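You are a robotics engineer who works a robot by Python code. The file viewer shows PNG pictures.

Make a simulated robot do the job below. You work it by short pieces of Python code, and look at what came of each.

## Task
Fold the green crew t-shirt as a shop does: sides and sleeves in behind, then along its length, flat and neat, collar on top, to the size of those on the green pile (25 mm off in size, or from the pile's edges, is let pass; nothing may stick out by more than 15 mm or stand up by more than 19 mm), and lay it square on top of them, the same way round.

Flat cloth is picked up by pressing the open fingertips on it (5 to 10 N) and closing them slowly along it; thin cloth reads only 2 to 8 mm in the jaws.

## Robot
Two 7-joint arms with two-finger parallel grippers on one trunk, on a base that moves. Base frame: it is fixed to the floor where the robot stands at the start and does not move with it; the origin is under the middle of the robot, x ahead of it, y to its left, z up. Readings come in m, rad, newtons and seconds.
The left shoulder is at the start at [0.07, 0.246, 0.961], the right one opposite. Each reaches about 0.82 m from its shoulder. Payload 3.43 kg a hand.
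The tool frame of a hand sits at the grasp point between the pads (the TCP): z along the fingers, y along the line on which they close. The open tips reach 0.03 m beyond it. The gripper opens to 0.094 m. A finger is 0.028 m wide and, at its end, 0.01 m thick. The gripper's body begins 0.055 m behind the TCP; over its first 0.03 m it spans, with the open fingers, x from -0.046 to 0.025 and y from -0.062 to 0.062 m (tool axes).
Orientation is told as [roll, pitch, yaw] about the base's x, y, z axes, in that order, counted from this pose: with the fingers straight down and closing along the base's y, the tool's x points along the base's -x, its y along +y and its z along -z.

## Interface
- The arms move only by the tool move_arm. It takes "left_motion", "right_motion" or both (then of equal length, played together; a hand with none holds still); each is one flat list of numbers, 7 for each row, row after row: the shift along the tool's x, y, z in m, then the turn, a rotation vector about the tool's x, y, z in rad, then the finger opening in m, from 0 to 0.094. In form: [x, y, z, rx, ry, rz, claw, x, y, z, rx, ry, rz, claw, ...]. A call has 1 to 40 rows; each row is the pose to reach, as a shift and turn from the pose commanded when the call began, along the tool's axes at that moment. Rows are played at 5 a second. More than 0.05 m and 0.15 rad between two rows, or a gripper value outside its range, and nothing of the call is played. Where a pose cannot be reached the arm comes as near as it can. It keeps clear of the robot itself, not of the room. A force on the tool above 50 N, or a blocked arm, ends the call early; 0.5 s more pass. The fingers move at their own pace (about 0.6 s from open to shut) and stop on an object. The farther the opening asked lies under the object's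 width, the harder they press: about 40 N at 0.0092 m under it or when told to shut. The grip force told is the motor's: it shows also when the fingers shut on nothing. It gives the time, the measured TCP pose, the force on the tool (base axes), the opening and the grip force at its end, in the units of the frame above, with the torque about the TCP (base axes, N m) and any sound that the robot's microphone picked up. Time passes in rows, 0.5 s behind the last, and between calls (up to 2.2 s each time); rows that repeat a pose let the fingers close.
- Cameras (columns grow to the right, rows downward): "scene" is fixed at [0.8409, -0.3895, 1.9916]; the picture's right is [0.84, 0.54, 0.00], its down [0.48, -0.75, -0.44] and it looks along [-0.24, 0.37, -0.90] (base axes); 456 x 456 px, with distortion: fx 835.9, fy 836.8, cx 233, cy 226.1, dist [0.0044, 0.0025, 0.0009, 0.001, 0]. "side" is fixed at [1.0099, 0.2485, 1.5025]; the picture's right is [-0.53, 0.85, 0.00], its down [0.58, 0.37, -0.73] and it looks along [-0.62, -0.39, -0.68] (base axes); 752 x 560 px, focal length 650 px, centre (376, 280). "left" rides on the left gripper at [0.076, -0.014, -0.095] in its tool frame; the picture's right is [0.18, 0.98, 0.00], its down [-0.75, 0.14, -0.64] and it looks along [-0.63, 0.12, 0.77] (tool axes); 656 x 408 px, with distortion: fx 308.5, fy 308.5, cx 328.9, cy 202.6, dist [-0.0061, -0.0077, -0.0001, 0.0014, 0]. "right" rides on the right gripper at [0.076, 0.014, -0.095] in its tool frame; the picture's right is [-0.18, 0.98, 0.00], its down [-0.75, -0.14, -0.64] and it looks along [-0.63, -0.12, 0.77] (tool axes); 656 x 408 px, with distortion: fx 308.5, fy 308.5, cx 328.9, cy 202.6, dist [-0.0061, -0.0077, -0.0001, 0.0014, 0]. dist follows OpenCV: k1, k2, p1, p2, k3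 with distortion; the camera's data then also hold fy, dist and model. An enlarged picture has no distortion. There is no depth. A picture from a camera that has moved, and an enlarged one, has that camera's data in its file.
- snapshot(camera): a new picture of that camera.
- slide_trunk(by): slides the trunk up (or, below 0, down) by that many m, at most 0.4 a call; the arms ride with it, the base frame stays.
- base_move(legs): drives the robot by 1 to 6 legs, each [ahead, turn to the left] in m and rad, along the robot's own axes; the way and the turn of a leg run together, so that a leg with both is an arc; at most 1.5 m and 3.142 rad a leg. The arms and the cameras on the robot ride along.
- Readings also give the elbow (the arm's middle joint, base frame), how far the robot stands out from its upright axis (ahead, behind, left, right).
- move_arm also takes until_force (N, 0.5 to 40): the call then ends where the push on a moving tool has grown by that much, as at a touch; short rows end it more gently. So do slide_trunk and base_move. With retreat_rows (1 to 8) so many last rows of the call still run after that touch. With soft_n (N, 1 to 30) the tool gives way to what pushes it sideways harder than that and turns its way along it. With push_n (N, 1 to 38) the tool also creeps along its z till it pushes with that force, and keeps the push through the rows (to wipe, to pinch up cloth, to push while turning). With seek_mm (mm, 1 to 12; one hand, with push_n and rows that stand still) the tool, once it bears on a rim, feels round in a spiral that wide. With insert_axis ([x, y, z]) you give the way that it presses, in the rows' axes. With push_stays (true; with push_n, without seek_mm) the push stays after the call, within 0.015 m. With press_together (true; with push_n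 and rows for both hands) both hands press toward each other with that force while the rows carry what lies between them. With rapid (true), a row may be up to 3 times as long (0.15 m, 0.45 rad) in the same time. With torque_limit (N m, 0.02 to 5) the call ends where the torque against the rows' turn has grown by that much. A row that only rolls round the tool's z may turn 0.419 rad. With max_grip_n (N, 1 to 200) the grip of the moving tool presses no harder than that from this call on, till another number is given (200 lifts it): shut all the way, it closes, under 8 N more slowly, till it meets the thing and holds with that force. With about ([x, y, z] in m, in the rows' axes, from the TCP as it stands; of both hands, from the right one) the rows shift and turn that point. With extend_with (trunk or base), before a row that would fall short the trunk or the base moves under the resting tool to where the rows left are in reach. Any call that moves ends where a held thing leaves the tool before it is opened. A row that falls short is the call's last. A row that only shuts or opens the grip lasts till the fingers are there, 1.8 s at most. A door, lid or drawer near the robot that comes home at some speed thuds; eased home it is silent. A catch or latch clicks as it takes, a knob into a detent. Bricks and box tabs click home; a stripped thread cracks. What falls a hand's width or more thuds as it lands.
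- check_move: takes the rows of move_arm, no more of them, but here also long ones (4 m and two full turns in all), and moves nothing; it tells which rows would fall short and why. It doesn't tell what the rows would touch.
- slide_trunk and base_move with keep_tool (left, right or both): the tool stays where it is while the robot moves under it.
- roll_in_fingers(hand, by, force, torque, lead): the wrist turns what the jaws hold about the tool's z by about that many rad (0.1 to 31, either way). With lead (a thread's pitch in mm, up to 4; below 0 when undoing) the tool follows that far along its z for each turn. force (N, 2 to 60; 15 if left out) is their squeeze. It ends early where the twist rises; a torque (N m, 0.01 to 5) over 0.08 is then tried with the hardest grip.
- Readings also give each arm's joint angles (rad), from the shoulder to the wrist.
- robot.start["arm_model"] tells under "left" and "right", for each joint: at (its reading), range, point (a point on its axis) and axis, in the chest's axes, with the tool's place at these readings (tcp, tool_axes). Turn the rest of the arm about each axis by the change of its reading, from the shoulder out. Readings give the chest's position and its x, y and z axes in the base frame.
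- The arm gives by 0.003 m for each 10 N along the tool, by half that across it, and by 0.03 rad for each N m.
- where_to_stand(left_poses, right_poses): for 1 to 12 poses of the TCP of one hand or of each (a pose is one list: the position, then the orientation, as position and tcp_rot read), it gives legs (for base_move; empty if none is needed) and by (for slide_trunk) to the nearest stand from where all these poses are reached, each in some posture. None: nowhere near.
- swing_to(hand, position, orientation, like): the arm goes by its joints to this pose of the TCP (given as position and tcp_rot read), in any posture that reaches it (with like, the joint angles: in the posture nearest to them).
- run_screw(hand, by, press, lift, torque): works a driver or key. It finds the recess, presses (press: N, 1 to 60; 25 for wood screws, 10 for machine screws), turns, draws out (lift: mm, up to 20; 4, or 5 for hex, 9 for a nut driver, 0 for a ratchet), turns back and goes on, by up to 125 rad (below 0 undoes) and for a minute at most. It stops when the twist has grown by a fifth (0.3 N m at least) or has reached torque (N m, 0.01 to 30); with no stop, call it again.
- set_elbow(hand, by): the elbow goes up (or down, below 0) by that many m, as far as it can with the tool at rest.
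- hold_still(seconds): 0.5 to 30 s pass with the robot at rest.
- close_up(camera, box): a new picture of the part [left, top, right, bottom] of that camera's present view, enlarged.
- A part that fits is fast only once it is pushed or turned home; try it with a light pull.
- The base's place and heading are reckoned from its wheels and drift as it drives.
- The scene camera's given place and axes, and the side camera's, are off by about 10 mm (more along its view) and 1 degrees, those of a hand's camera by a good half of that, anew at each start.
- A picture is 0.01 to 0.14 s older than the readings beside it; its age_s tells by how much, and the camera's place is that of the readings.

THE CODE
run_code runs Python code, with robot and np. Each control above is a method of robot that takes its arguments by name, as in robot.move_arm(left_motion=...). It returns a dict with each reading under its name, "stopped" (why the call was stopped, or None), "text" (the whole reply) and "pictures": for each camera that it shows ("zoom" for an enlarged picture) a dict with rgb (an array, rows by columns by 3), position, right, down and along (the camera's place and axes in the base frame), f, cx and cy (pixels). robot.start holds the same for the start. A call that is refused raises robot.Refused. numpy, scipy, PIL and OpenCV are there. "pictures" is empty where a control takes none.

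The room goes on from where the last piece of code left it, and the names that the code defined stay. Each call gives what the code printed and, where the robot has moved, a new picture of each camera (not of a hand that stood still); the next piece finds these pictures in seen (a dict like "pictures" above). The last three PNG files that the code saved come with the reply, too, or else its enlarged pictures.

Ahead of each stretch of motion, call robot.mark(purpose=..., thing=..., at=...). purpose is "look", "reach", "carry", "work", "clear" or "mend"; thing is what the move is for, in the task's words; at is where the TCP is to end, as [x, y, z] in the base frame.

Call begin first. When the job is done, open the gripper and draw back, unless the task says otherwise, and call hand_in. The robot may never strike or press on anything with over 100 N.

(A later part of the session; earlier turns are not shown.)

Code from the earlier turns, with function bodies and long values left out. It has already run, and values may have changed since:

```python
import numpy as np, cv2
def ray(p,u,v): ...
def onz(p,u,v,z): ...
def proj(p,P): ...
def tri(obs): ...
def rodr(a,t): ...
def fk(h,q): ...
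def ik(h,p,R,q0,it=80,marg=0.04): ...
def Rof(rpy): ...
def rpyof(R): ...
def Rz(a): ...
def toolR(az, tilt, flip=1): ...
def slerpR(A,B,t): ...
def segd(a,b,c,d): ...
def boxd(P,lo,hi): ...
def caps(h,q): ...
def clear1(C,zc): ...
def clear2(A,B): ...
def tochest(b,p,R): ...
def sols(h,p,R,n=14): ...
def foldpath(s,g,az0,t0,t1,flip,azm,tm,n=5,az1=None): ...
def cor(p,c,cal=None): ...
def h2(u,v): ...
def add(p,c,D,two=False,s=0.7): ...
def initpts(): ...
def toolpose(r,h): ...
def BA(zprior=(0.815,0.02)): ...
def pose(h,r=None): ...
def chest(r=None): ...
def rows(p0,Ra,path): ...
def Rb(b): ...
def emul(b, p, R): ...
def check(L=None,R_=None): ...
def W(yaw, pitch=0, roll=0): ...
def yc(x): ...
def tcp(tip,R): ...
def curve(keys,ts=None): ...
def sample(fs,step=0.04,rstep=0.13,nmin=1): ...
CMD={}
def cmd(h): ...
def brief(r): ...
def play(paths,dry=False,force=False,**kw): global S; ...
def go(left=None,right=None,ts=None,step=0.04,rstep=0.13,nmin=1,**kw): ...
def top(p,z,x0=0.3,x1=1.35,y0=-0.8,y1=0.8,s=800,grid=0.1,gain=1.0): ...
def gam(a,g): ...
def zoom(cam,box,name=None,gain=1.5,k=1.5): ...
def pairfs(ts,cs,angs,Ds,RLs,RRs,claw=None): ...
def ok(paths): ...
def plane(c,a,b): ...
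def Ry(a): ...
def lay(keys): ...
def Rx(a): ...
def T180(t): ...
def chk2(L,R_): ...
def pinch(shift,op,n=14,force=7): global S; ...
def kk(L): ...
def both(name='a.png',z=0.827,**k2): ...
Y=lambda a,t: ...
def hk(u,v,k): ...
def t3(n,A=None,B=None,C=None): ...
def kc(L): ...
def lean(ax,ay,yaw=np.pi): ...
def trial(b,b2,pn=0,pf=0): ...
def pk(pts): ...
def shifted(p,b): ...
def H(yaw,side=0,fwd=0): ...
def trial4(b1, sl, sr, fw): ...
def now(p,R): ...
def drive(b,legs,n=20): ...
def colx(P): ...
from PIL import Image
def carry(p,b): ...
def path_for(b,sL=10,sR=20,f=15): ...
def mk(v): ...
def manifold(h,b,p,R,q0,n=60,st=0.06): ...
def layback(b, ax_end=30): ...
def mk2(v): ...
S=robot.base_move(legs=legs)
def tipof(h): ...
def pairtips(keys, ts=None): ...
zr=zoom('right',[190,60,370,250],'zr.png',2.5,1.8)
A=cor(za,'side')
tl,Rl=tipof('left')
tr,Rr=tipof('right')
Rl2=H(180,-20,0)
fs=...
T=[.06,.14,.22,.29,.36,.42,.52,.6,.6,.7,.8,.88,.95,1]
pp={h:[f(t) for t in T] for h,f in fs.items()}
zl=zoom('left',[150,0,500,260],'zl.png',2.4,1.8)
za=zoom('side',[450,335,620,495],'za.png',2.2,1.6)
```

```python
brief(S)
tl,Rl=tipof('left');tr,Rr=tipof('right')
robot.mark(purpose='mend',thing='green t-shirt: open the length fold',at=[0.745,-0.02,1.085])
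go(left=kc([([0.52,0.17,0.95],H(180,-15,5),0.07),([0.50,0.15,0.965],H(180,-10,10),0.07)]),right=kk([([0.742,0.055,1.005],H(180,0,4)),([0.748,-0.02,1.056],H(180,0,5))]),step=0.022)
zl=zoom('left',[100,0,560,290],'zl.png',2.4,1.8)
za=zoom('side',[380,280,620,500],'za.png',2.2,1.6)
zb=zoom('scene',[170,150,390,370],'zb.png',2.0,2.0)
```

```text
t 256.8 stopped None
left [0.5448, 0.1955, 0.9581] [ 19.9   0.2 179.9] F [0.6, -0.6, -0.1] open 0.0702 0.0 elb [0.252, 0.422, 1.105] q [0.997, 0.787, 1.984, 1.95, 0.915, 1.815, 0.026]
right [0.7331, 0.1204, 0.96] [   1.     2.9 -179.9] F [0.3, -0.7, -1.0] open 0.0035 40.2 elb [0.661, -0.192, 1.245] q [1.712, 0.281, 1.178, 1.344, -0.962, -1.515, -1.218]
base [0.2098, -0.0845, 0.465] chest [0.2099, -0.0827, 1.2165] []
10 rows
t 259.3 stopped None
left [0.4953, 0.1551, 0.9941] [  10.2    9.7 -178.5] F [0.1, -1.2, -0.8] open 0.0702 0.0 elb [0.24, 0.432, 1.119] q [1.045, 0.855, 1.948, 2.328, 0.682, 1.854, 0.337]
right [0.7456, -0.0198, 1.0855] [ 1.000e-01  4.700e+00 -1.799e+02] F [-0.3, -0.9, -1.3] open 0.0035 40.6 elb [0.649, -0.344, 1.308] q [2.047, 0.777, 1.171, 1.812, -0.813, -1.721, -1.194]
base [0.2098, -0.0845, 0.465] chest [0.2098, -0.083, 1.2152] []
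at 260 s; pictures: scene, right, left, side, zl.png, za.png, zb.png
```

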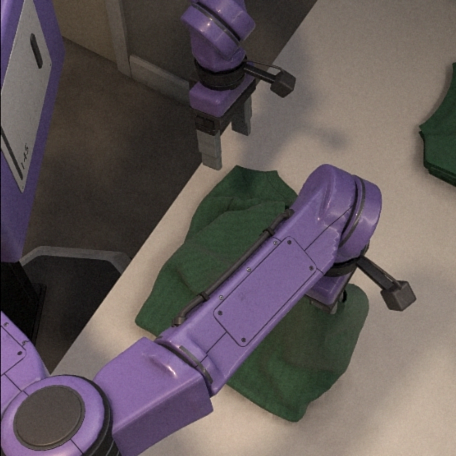

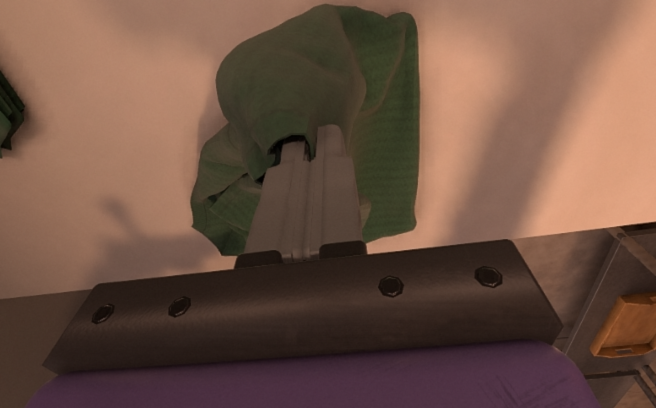

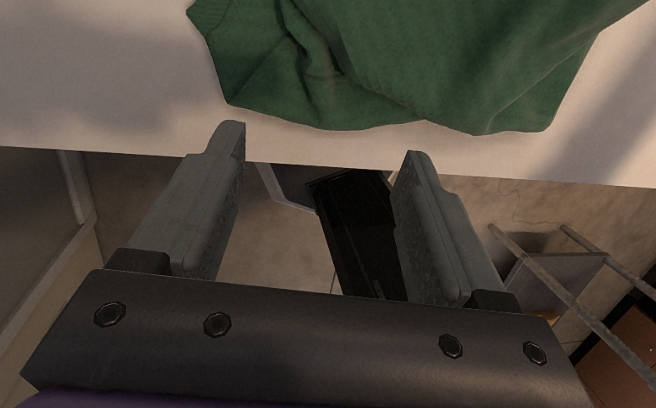

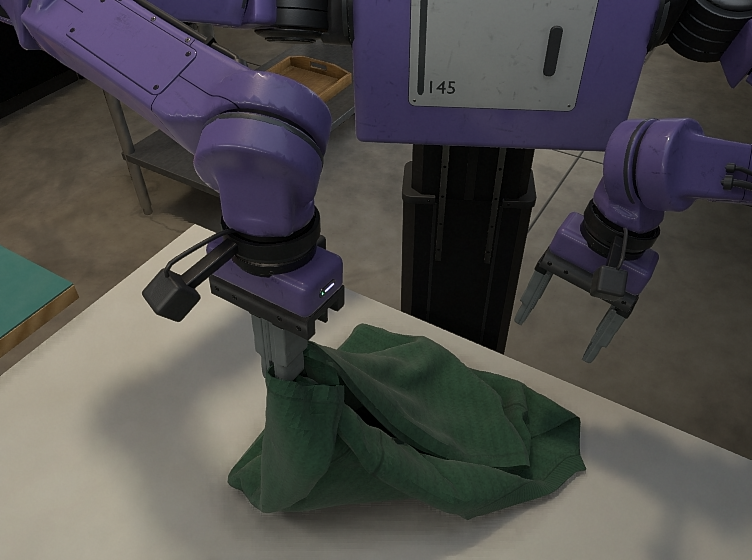

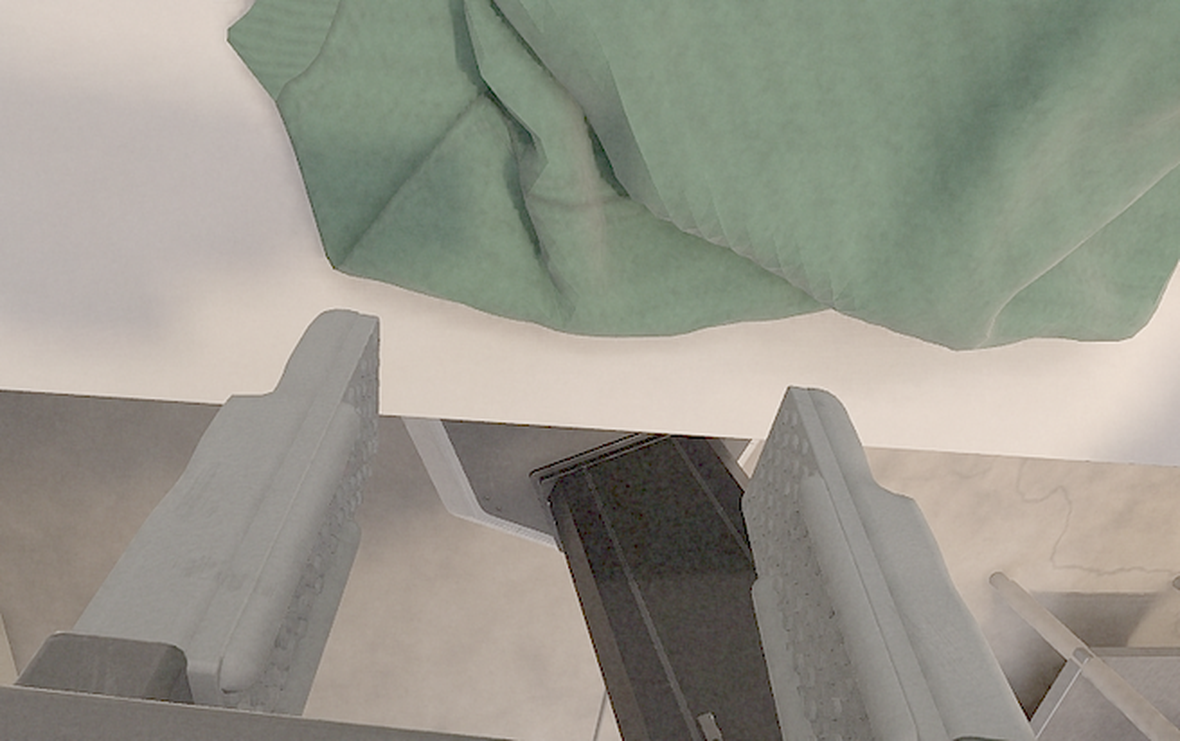

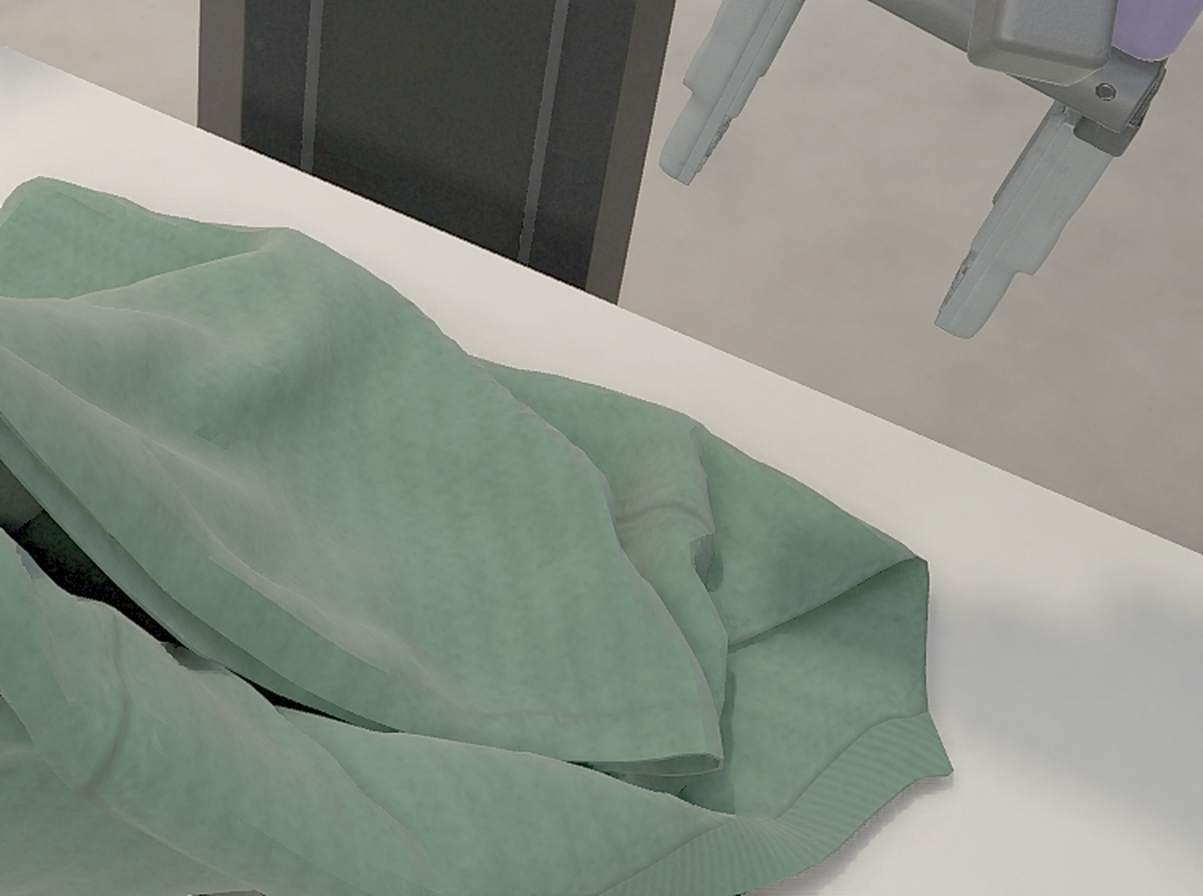

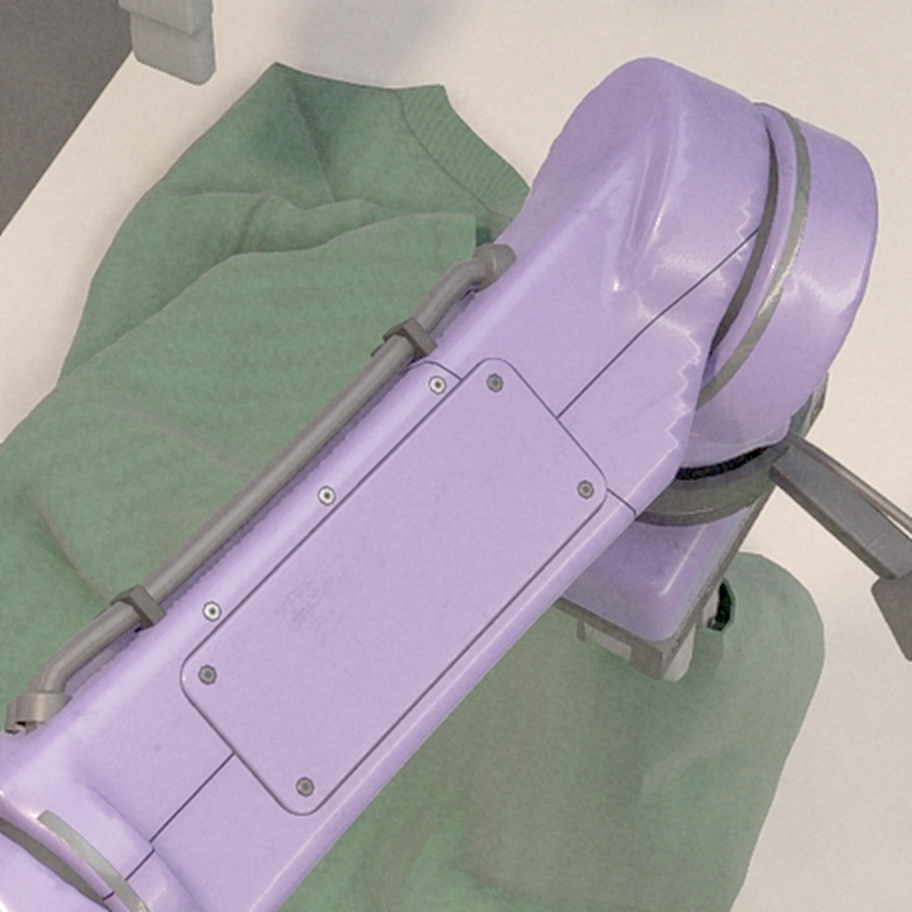

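```python
za=zoom('side',[215,315,475,535],'za.png',2.2,1.8)
zr=zoom('right',[170,0,450,270],'zr.png',2.5,1.8)
zs=zoom('side',[250,330,380,440],'zs.png',2.3,1.5)
```

```text
at 260 s; pictures: za.png, zr.png, zs.png
```

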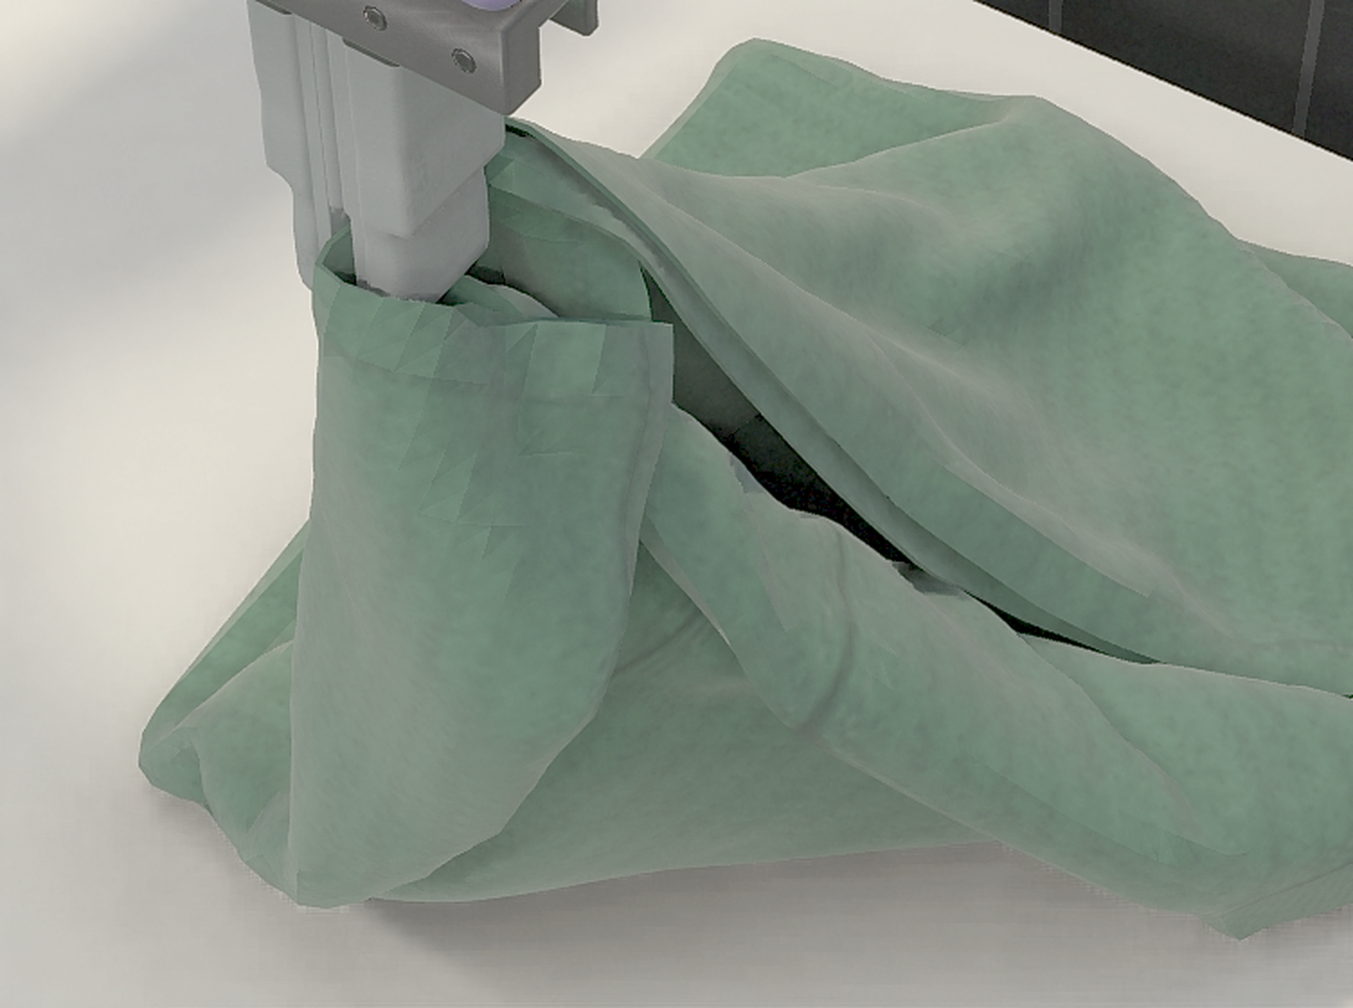

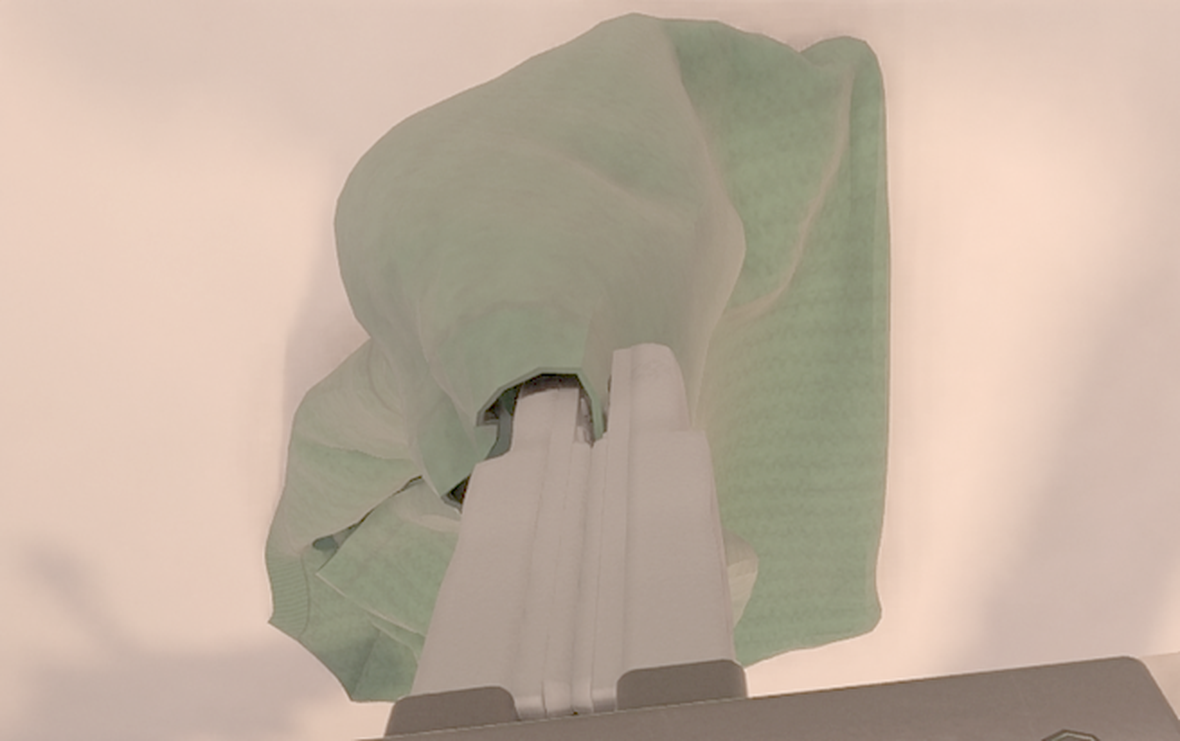

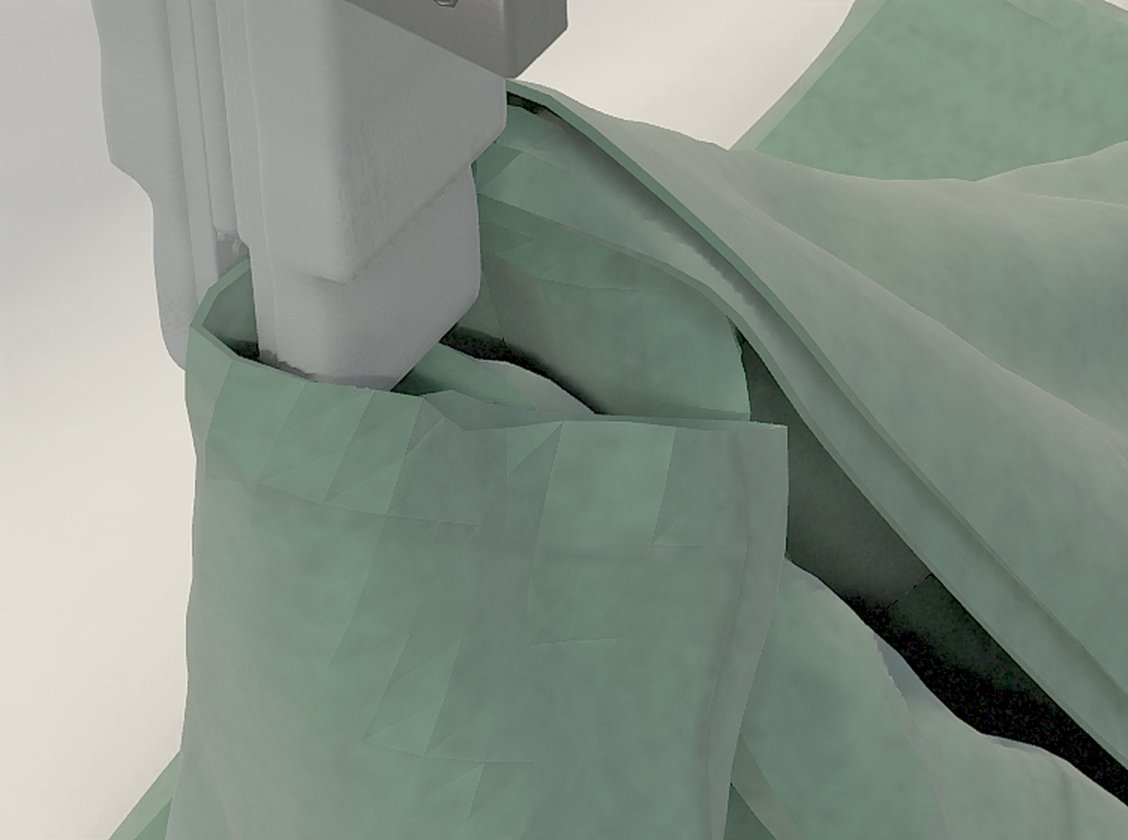

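```python
z2=zoom('side',[440,400,600,530],'z2.png',2.3,1.6)
A=cor(za,'side');B=cor(zb,'scene');A2=cor(z2,'side')
ps=cor(robot.snapshot(camera='side')['pictures']['side'],'side')
for n,o in [('near hem corner',[(ps,529,468),(B,*hk(475,215,2)),(zr,*hk(318,573,1.8))]),
            ('near neck tip',[(ps,585,470),(B,*hk(445,86,2)),(zr,*hk(268,622,1.8))]),
            ('near shoulder fold',[(ps,580,418),(B,*hk(277,63,2)),(zr,*hk(352,700,1.8))]),
            ('far neck tip',[(A,*hk(1240,938,1.8)),(zr,*hk(266,555,1.8))]),
            ('far hem corner',[(A,*hk(672,325,1.8)),(zr,*hk(443,497,1.8))]),
            ('far shoulder pt',[(A,*hk(800,732,1.8)),(zr,*hk(302,398,1.8))]),
            ('fold near',[(A,*hk(755,42,1.8)),(zr,*hk(878,622,1.8))]),
            ('fold far',[(A,*hk(140,765,1.8)),(zr,*hk(862,42,1.8))])]:
    P,e=tri(o);print(n,P.round(3),e)
```

```text
near hem corner [0.589 0.178 0.842] [0.0026, 0.0049, 0.0068]
near neck tip [0.547 0.232 0.822] [0.0034, 0.0059, 0.0089]
near shoulder fold [0.486 0.204 0.827] [0.0039, 0.005, 0.0085]
far neck tip [0.682 0.149 0.911] [0.027, 0.027]
far hem corner [0.727 0.027 1.037] [0.0055, 0.0055]
far shoulder pt [0.745 0.074 0.979] [0.0068, 0.0068]
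fold near [ 0.504 -0.102  0.839] [0.0047, 0.0047]
fold far [ 0.779 -0.1    0.846] [0.0008, 0.0008]
at 260 s; pictures: z2.png
```

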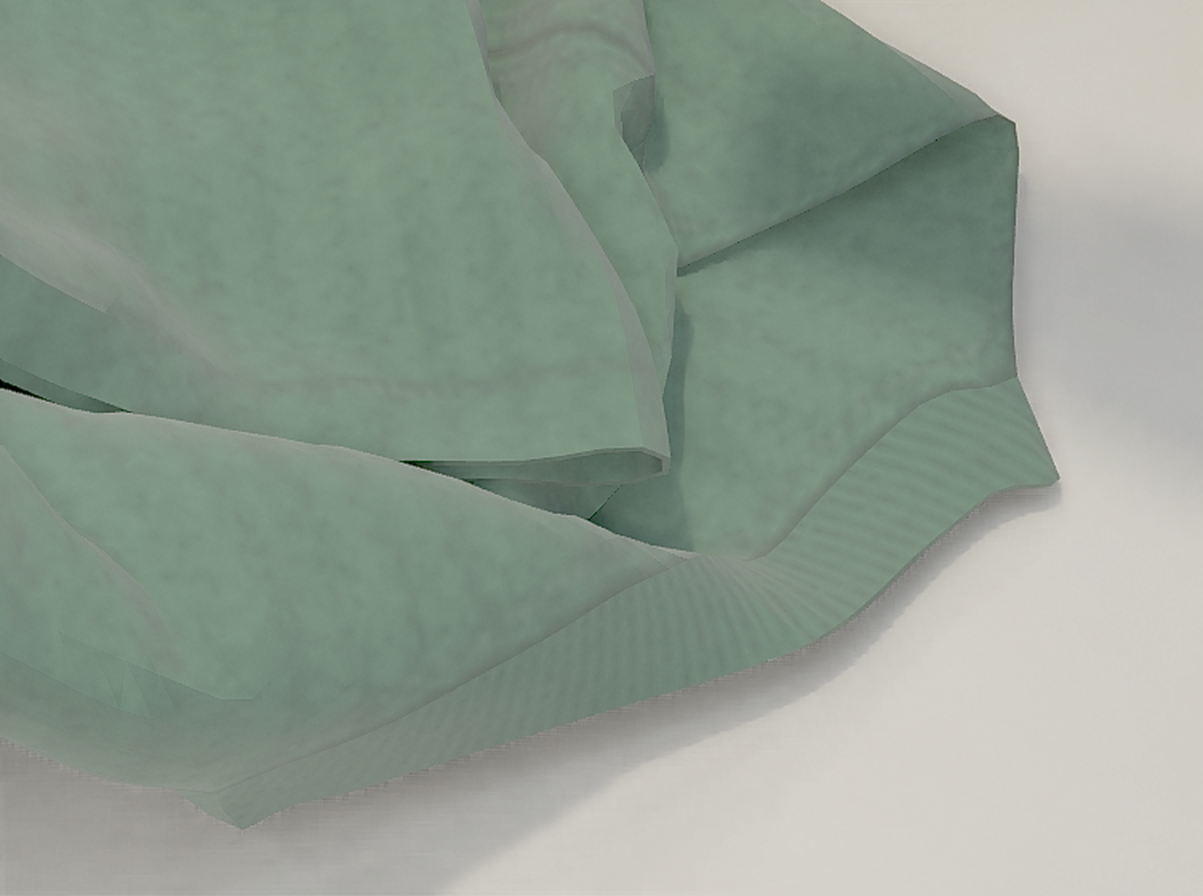

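```python
Rr1=H(180,14,20);Rl1=H(180,0,6)
Lk=kc([([0.58,0.19,0.95],H(180,-6,8),0.04),([0.665,0.215,0.90],Rl1,0.012)])
Rk=kk([([0.83,0.045,1.01],H(180,7,12)),([0.895,0.105,0.905],Rr1)])
print(robot.check_move(left_motion=rows(*cmd('left'),Lk+kc([([0.70,0.205,0.82],Rl1,0.0),([0.70,0.205,0.82],Rl1,0.0)])),right_motion=rows(*cmd('right'),Rk+kk([([0.91,0.10,0.95],Rr1),([0.935,0.085,1.02],Rr1)])))['text'])
robot.mark(purpose='mend',thing='green t-shirt: lay the far shoulder back out',at=[0.885,0.098,0.932])
go(left=Lk,right=Rk,step=0.024)
zl=zoom('left',[100,0,560,290],'zl.png',2.4,1.8)
zb=zoom('scene',[236,140,456,360],'zb.png',2.0,2.0)
```

```text
every row is in reach
12 rows
t 263.2 stopped None
left [0.6622, 0.215, 0.9298] [-1.000e-01  6.000e+00  1.799e+02] F [0.4, -1.0, 0.4] open 0.0113 0.0 elb [0.346, 0.374, 1.124] q [1.204, 0.452, 1.766, 1.529, 0.616, 1.81, 0.01]
right [0.885, 0.0986, 0.932] [-14.6  19.6 175. ] F [0.0, -0.8, -0.9] open 0.0032 40.1 elb [0.67, -0.226, 1.209] q [1.583, 0.403, 1.196, 1.145, -1.415, -1.063, -1.491]
base [0.2097, -0.0845, 0.465] chest [0.2099, -0.0828, 1.2165] []
at 263 s; pictures: scene, right, left, side, zl.png, zb.png
```

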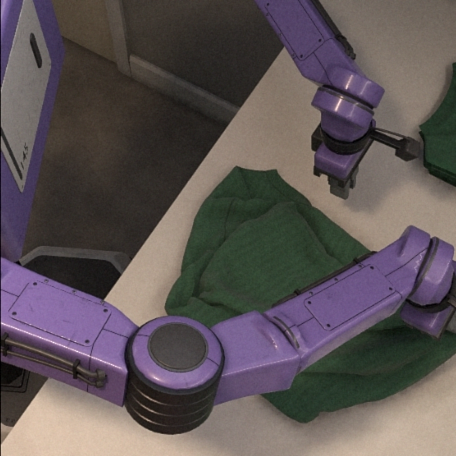

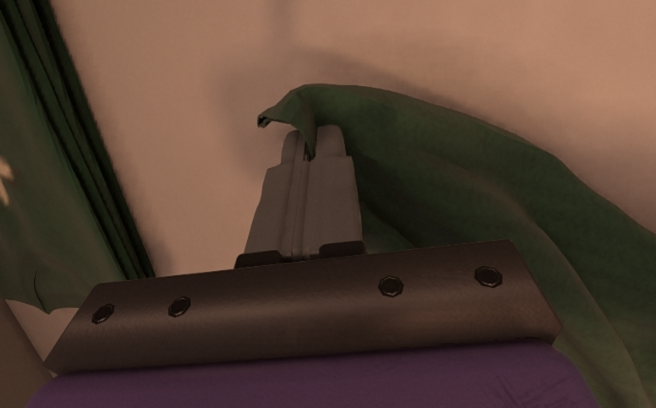

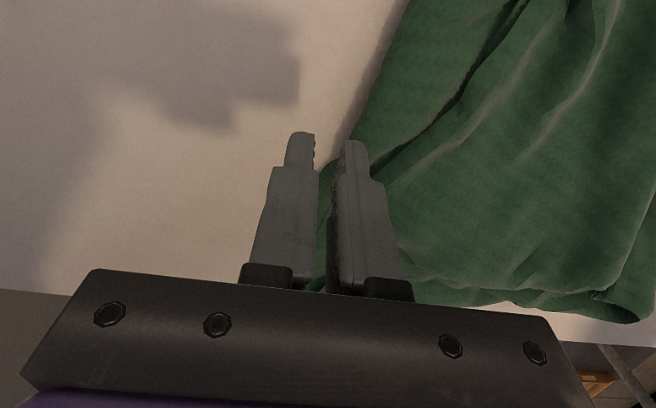

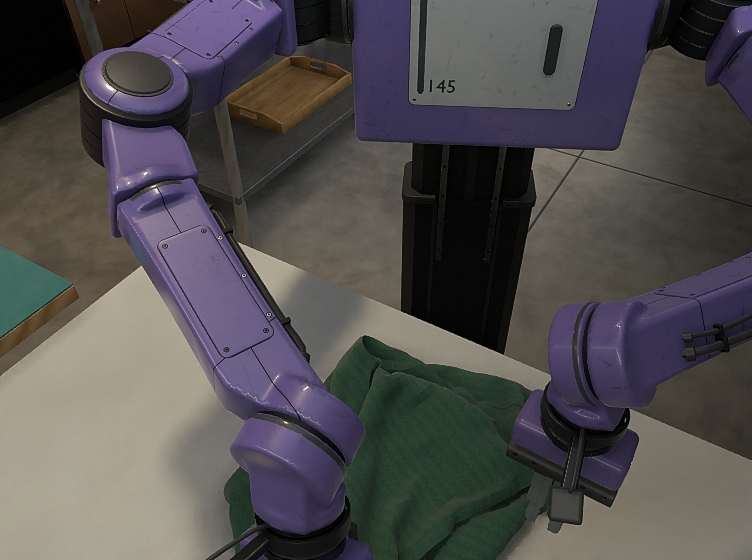

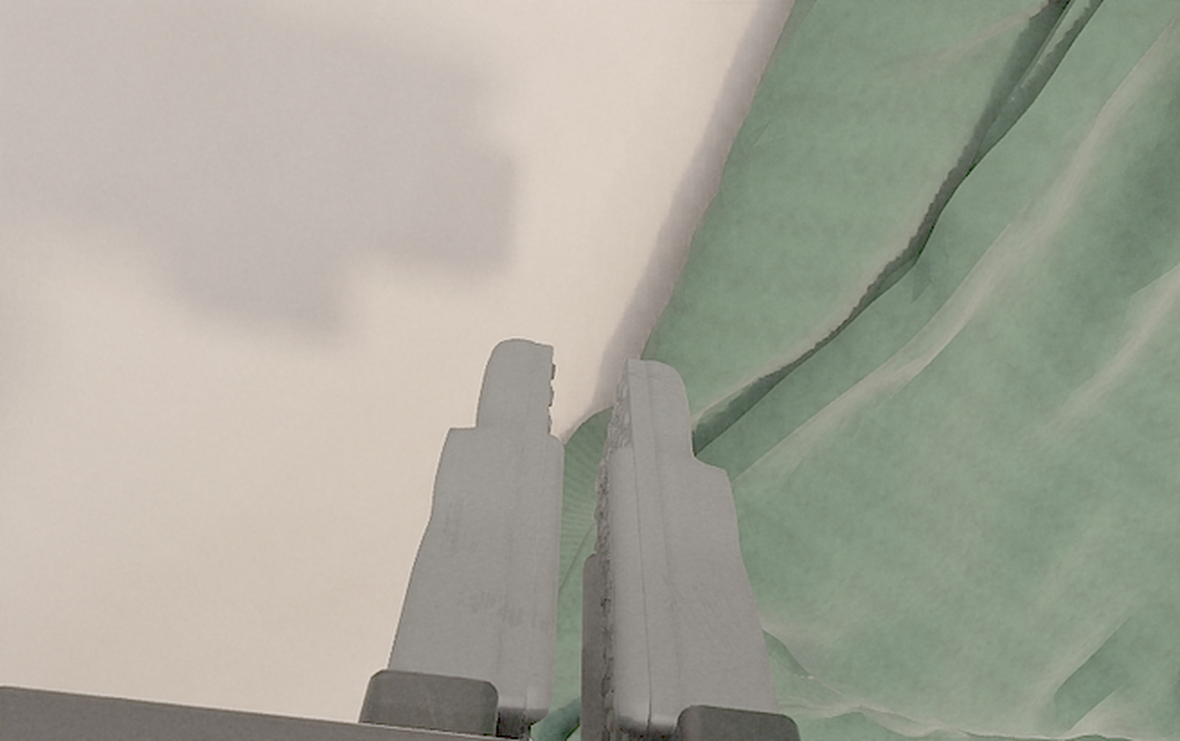

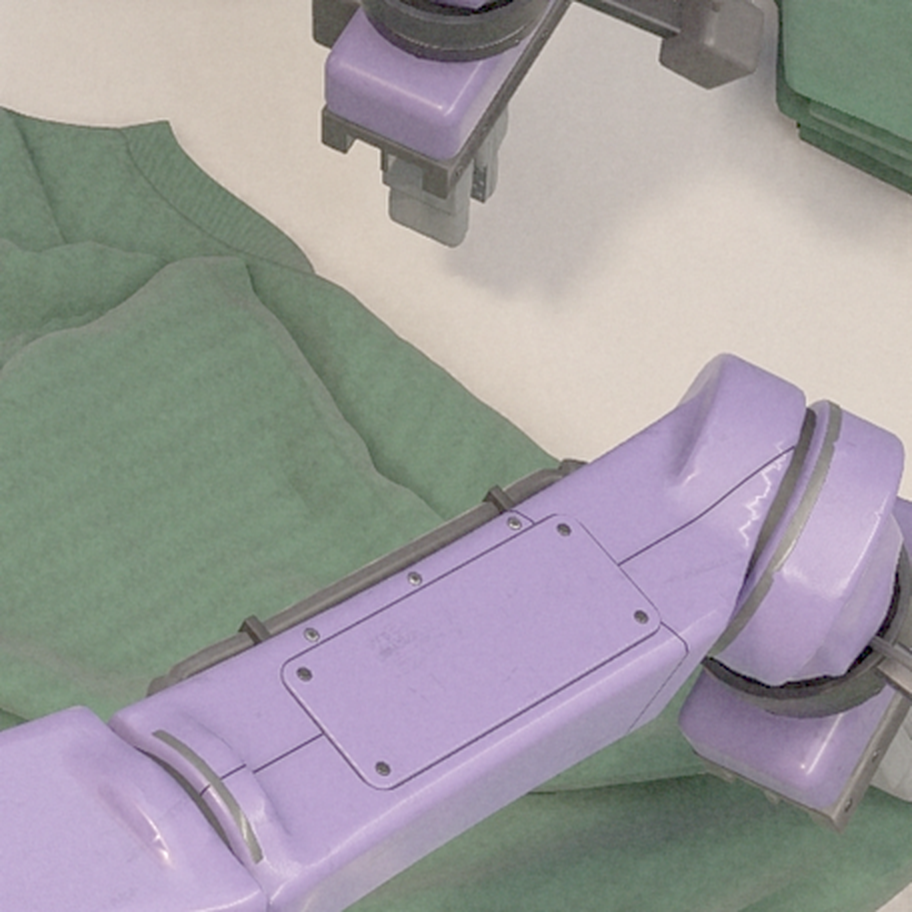

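```python
k3=dict(x0=0.45,x1=0.95,y0=-0.15,y1=0.3,s=1300,grid=0.05,gain=2.0)
pl=robot.snapshot(camera='left')['pictures']['left']
ims=[top(pl,0.835,**k3),top(cor(robot.snapshot(camera='scene')['pictures']['scene'],'scene'),0.835,**k3),top(cor(robot.snapshot(camera='side')['pictures']['side'],'side'),0.835,**k3)]
I=Image.new('RGB',(ims[0].width*3,ims[0].height));[I.paste(m,(i*m.width,0)) for i,m in enumerate(ims)];I.save('a.png')
zr=zoom('right',[220,50,420,200],'zr.png',2.6,1.6)
```

```text
at 263 s; pictures: a.png, zr.png
```

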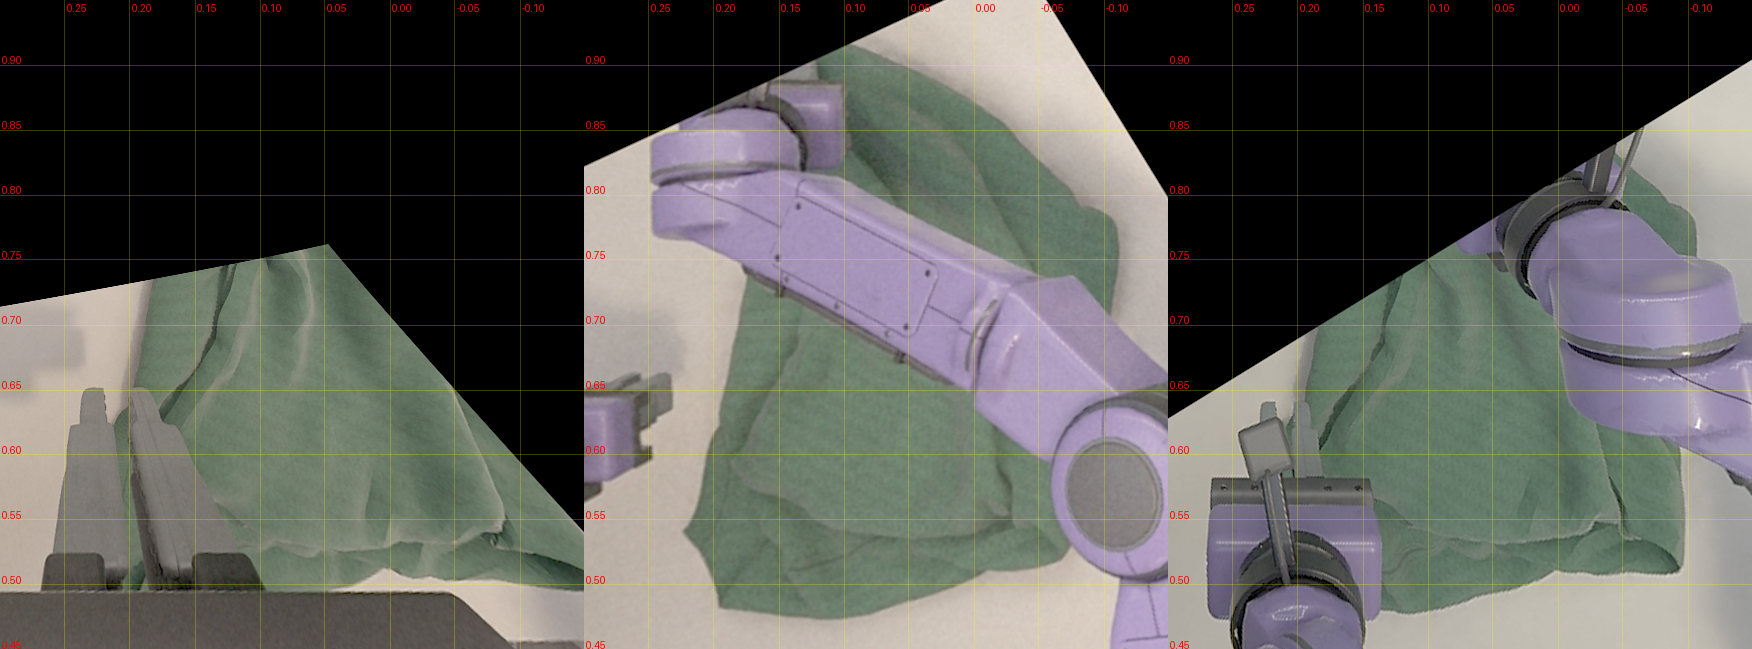

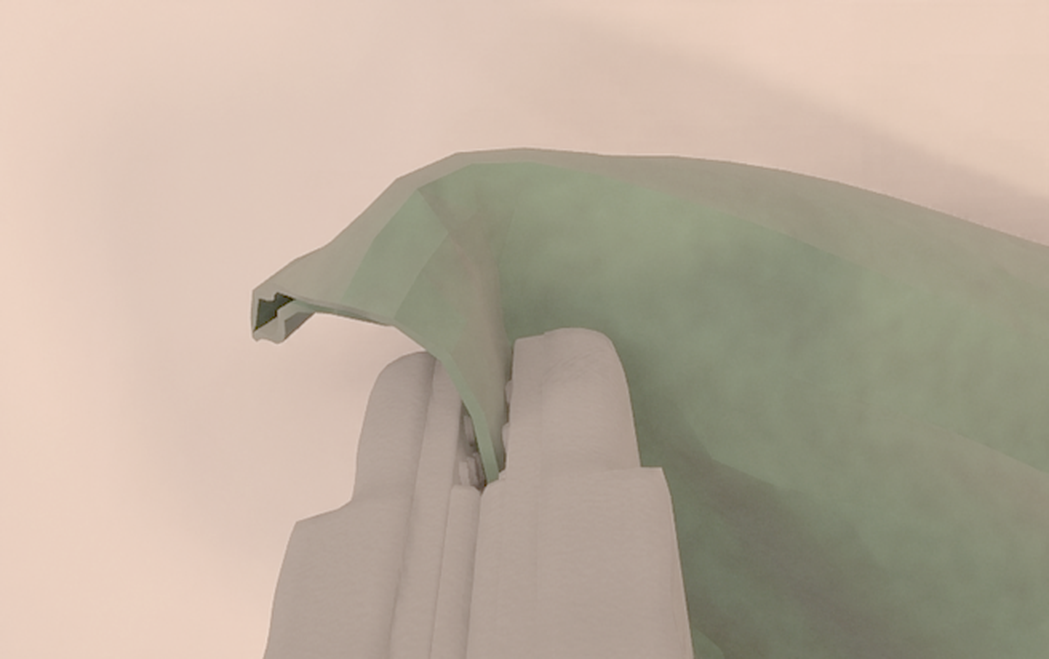

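```python
Rl1=H(180,0,3)
robot.mark(purpose='mend',thing='green t-shirt: hold the far shoulder down',at=[0.71,0.163,0.856])
go(left=kc([([0.70,0.172,0.865],Rl1,0.0113),([0.71,0.164,0.833],Rl1,0.0113)]),step=0.022)
S=robot.move_arm(left_motion=[0,0,0,0,0,0,0.0113]*4,push_n=13,push_stays=True);CMD.pop('left',None);brief(S)
tr,Rr=tipof('right')
robot.mark(purpose='mend',thing='green t-shirt: slip the far sleeve out of the right grip',at=[0.89,0.015,1.04])
fs={'right':curve([(tcp(tr,Rr),Rr,0),(tcp([0.90,0.02,1.012],H(180,8,16)),H(180,8,16),0)])}
pp={'right':[fs['right'](t) for t in [0,0.12,0.28,0.42,0.53,0.62,0.7,0.78,0.86,0.93,1,1,1]]}
play(pp,max_grip_n=3)
zb=zoom('scene',[236,140,456,360],'zb.png',2.0,2.0)
za=zoom('side',[200,380,560,560],'za.png',2.2,1.8)
```

```text
6 rows
t 264.9 stopped None
left [0.708, 0.1633, 0.8632] [ -0.2   2.9 179.9] F [-0.2, -0.8, 1.3] open 0.0113 0.0 elb [0.395, 0.299, 1.099] q [1.145, 0.141, 1.728, 1.122, 0.599, 1.714, -0.017]
right [0.8847, 0.0984, 0.9323] [-14.9  19.3 174.9] F [0.3, -1.2, -1.0] open 0.0032 40.5 elb [0.67, -0.227, 1.208] q [1.585, 0.407, 1.201, 1.147, -1.408, -1.063, -1.494]
base [0.2098, -0.0845, 0.466] chest [0.2096, -0.083, 1.2147] []
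t 266.1 stopped None
left [0.7087, 0.1637, 0.8551] [-1.000e-01  3.100e+00  1.799e+02] F [0.1, -0.5, 11.1] open 0.0113 0.2 elb [0.395, 0.295, 1.095] q [1.131, 0.131, 1.728, 1.094, 0.6, 1.689, -0.021]
right [0.8839, 0.0981, 0.933] [-14.9  19.3 174.9] F [0.7, -1.0, -0.9] open 0.0032 40.4 elb [0.67, -0.227, 1.208] q [1.585, 0.407, 1.199, 1.147, -1.408, -1.063, -1.494]
base [0.2098, -0.0845, 0.466] chest [0.2085, -0.0835, 1.2149] []
13 rows
t 269.6 stopped None
left [0.7088, 0.1636, 0.855] [-1.000e-01  3.000e+00  1.799e+02] F [0.0, 0.2, 12.2] open 0.011 0.1 elb [0.395, 0.295, 1.096] q [1.131, 0.129, 1.728, 1.093, 0.6, 1.689, -0.023]
right [0.8924, 0.0157, 1.0401] [ -8.1  16.  177.9] F [0.9, -1.6, -0.8] open 0.0041 3.5 elb [0.669, -0.295, 1.259] q [1.784, 0.637, 1.258, 1.332, -1.162, -1.417, -1.548]
base [0.2098, -0.0845, 0.466] chest [0.2085, -0.0834, 1.2153] []
at 270 s; pictures: scene, right, left, side, zb.png, za.png
```

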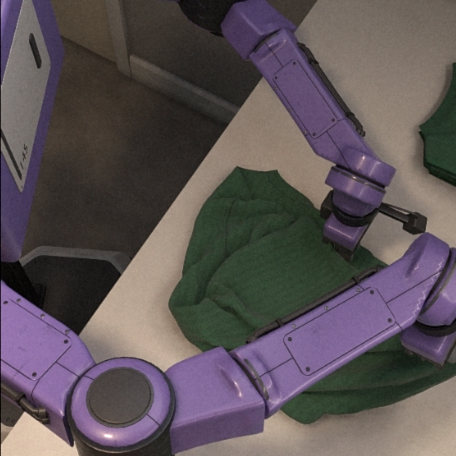

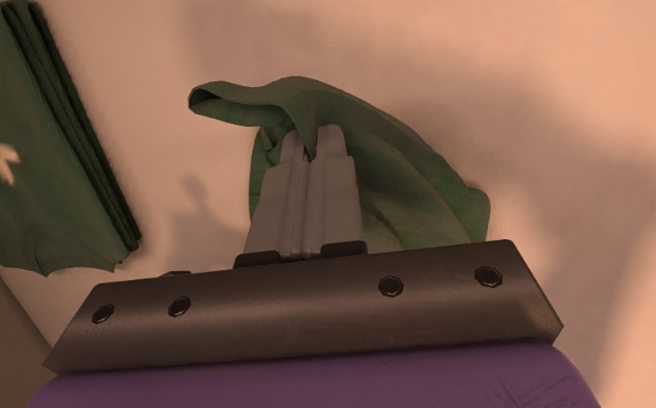

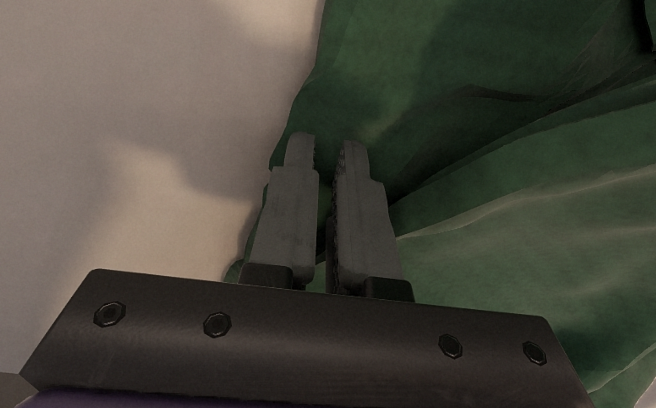

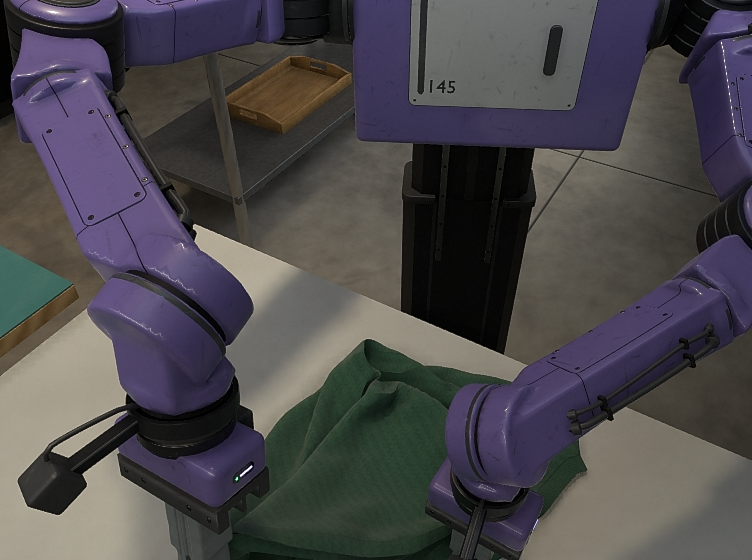

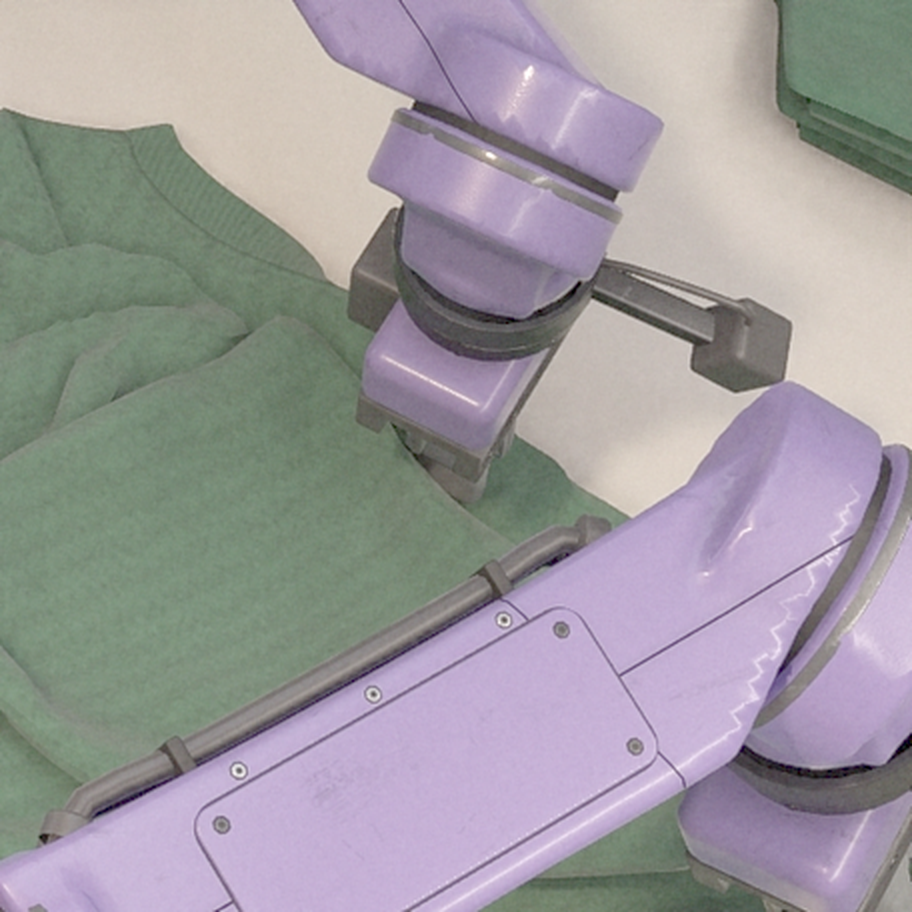

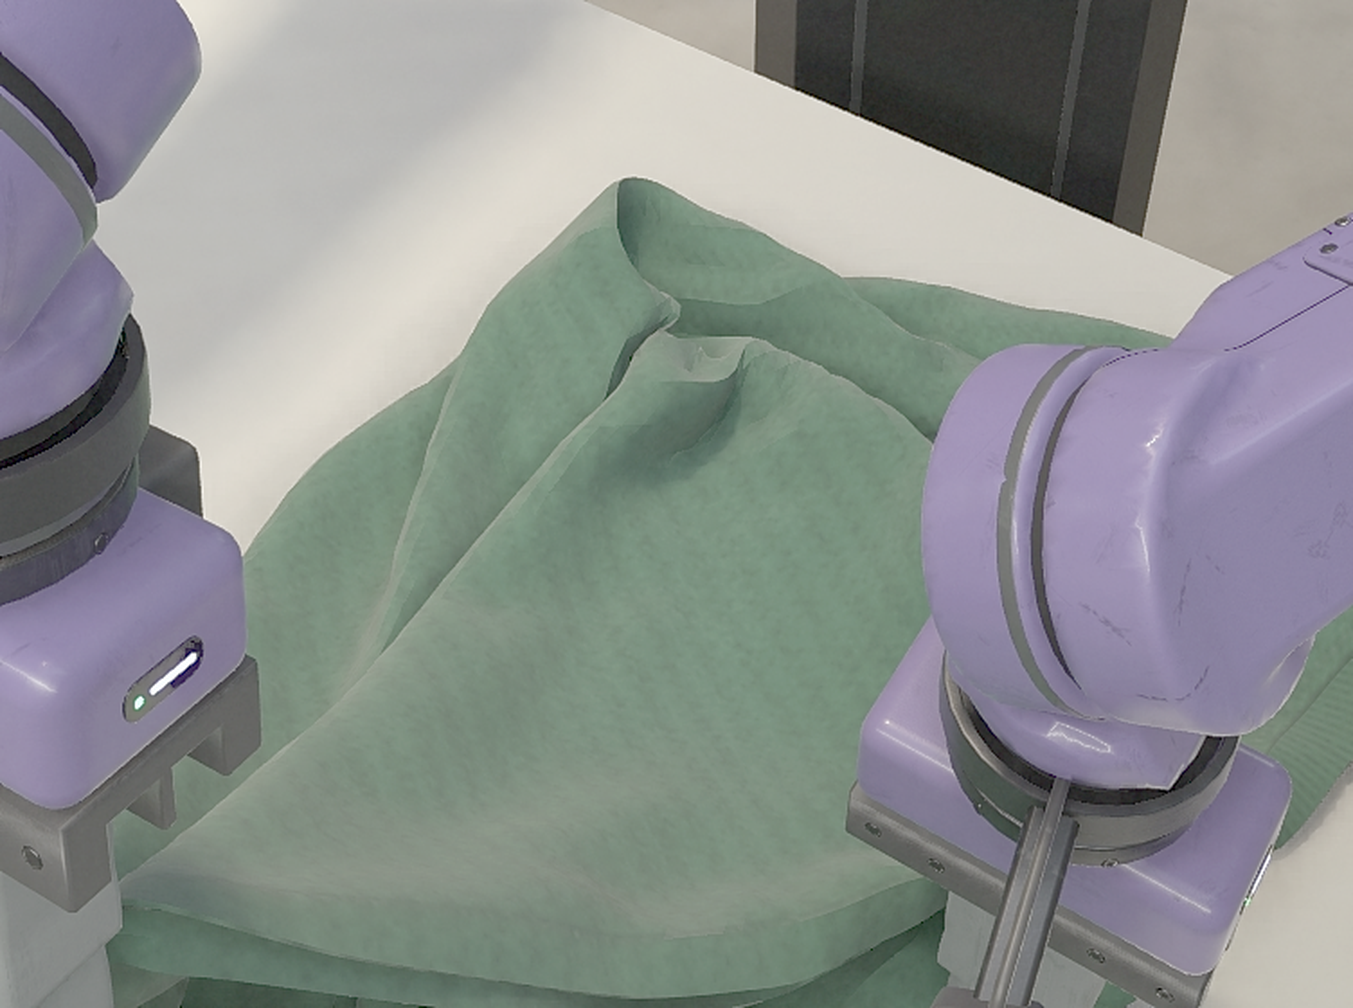

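```python
zr=zoom('right',[170,60,410,260],'zr.png',2.6,1.8)
p=robot.snapshot(camera='left')['pictures']['left'];Image.fromarray(gam(p['rgb'],2.4)).resize((1312,816),Image.LANCZOS).save('l.png')
```

```text
at 270 s; pictures: zr.png, l.png
```

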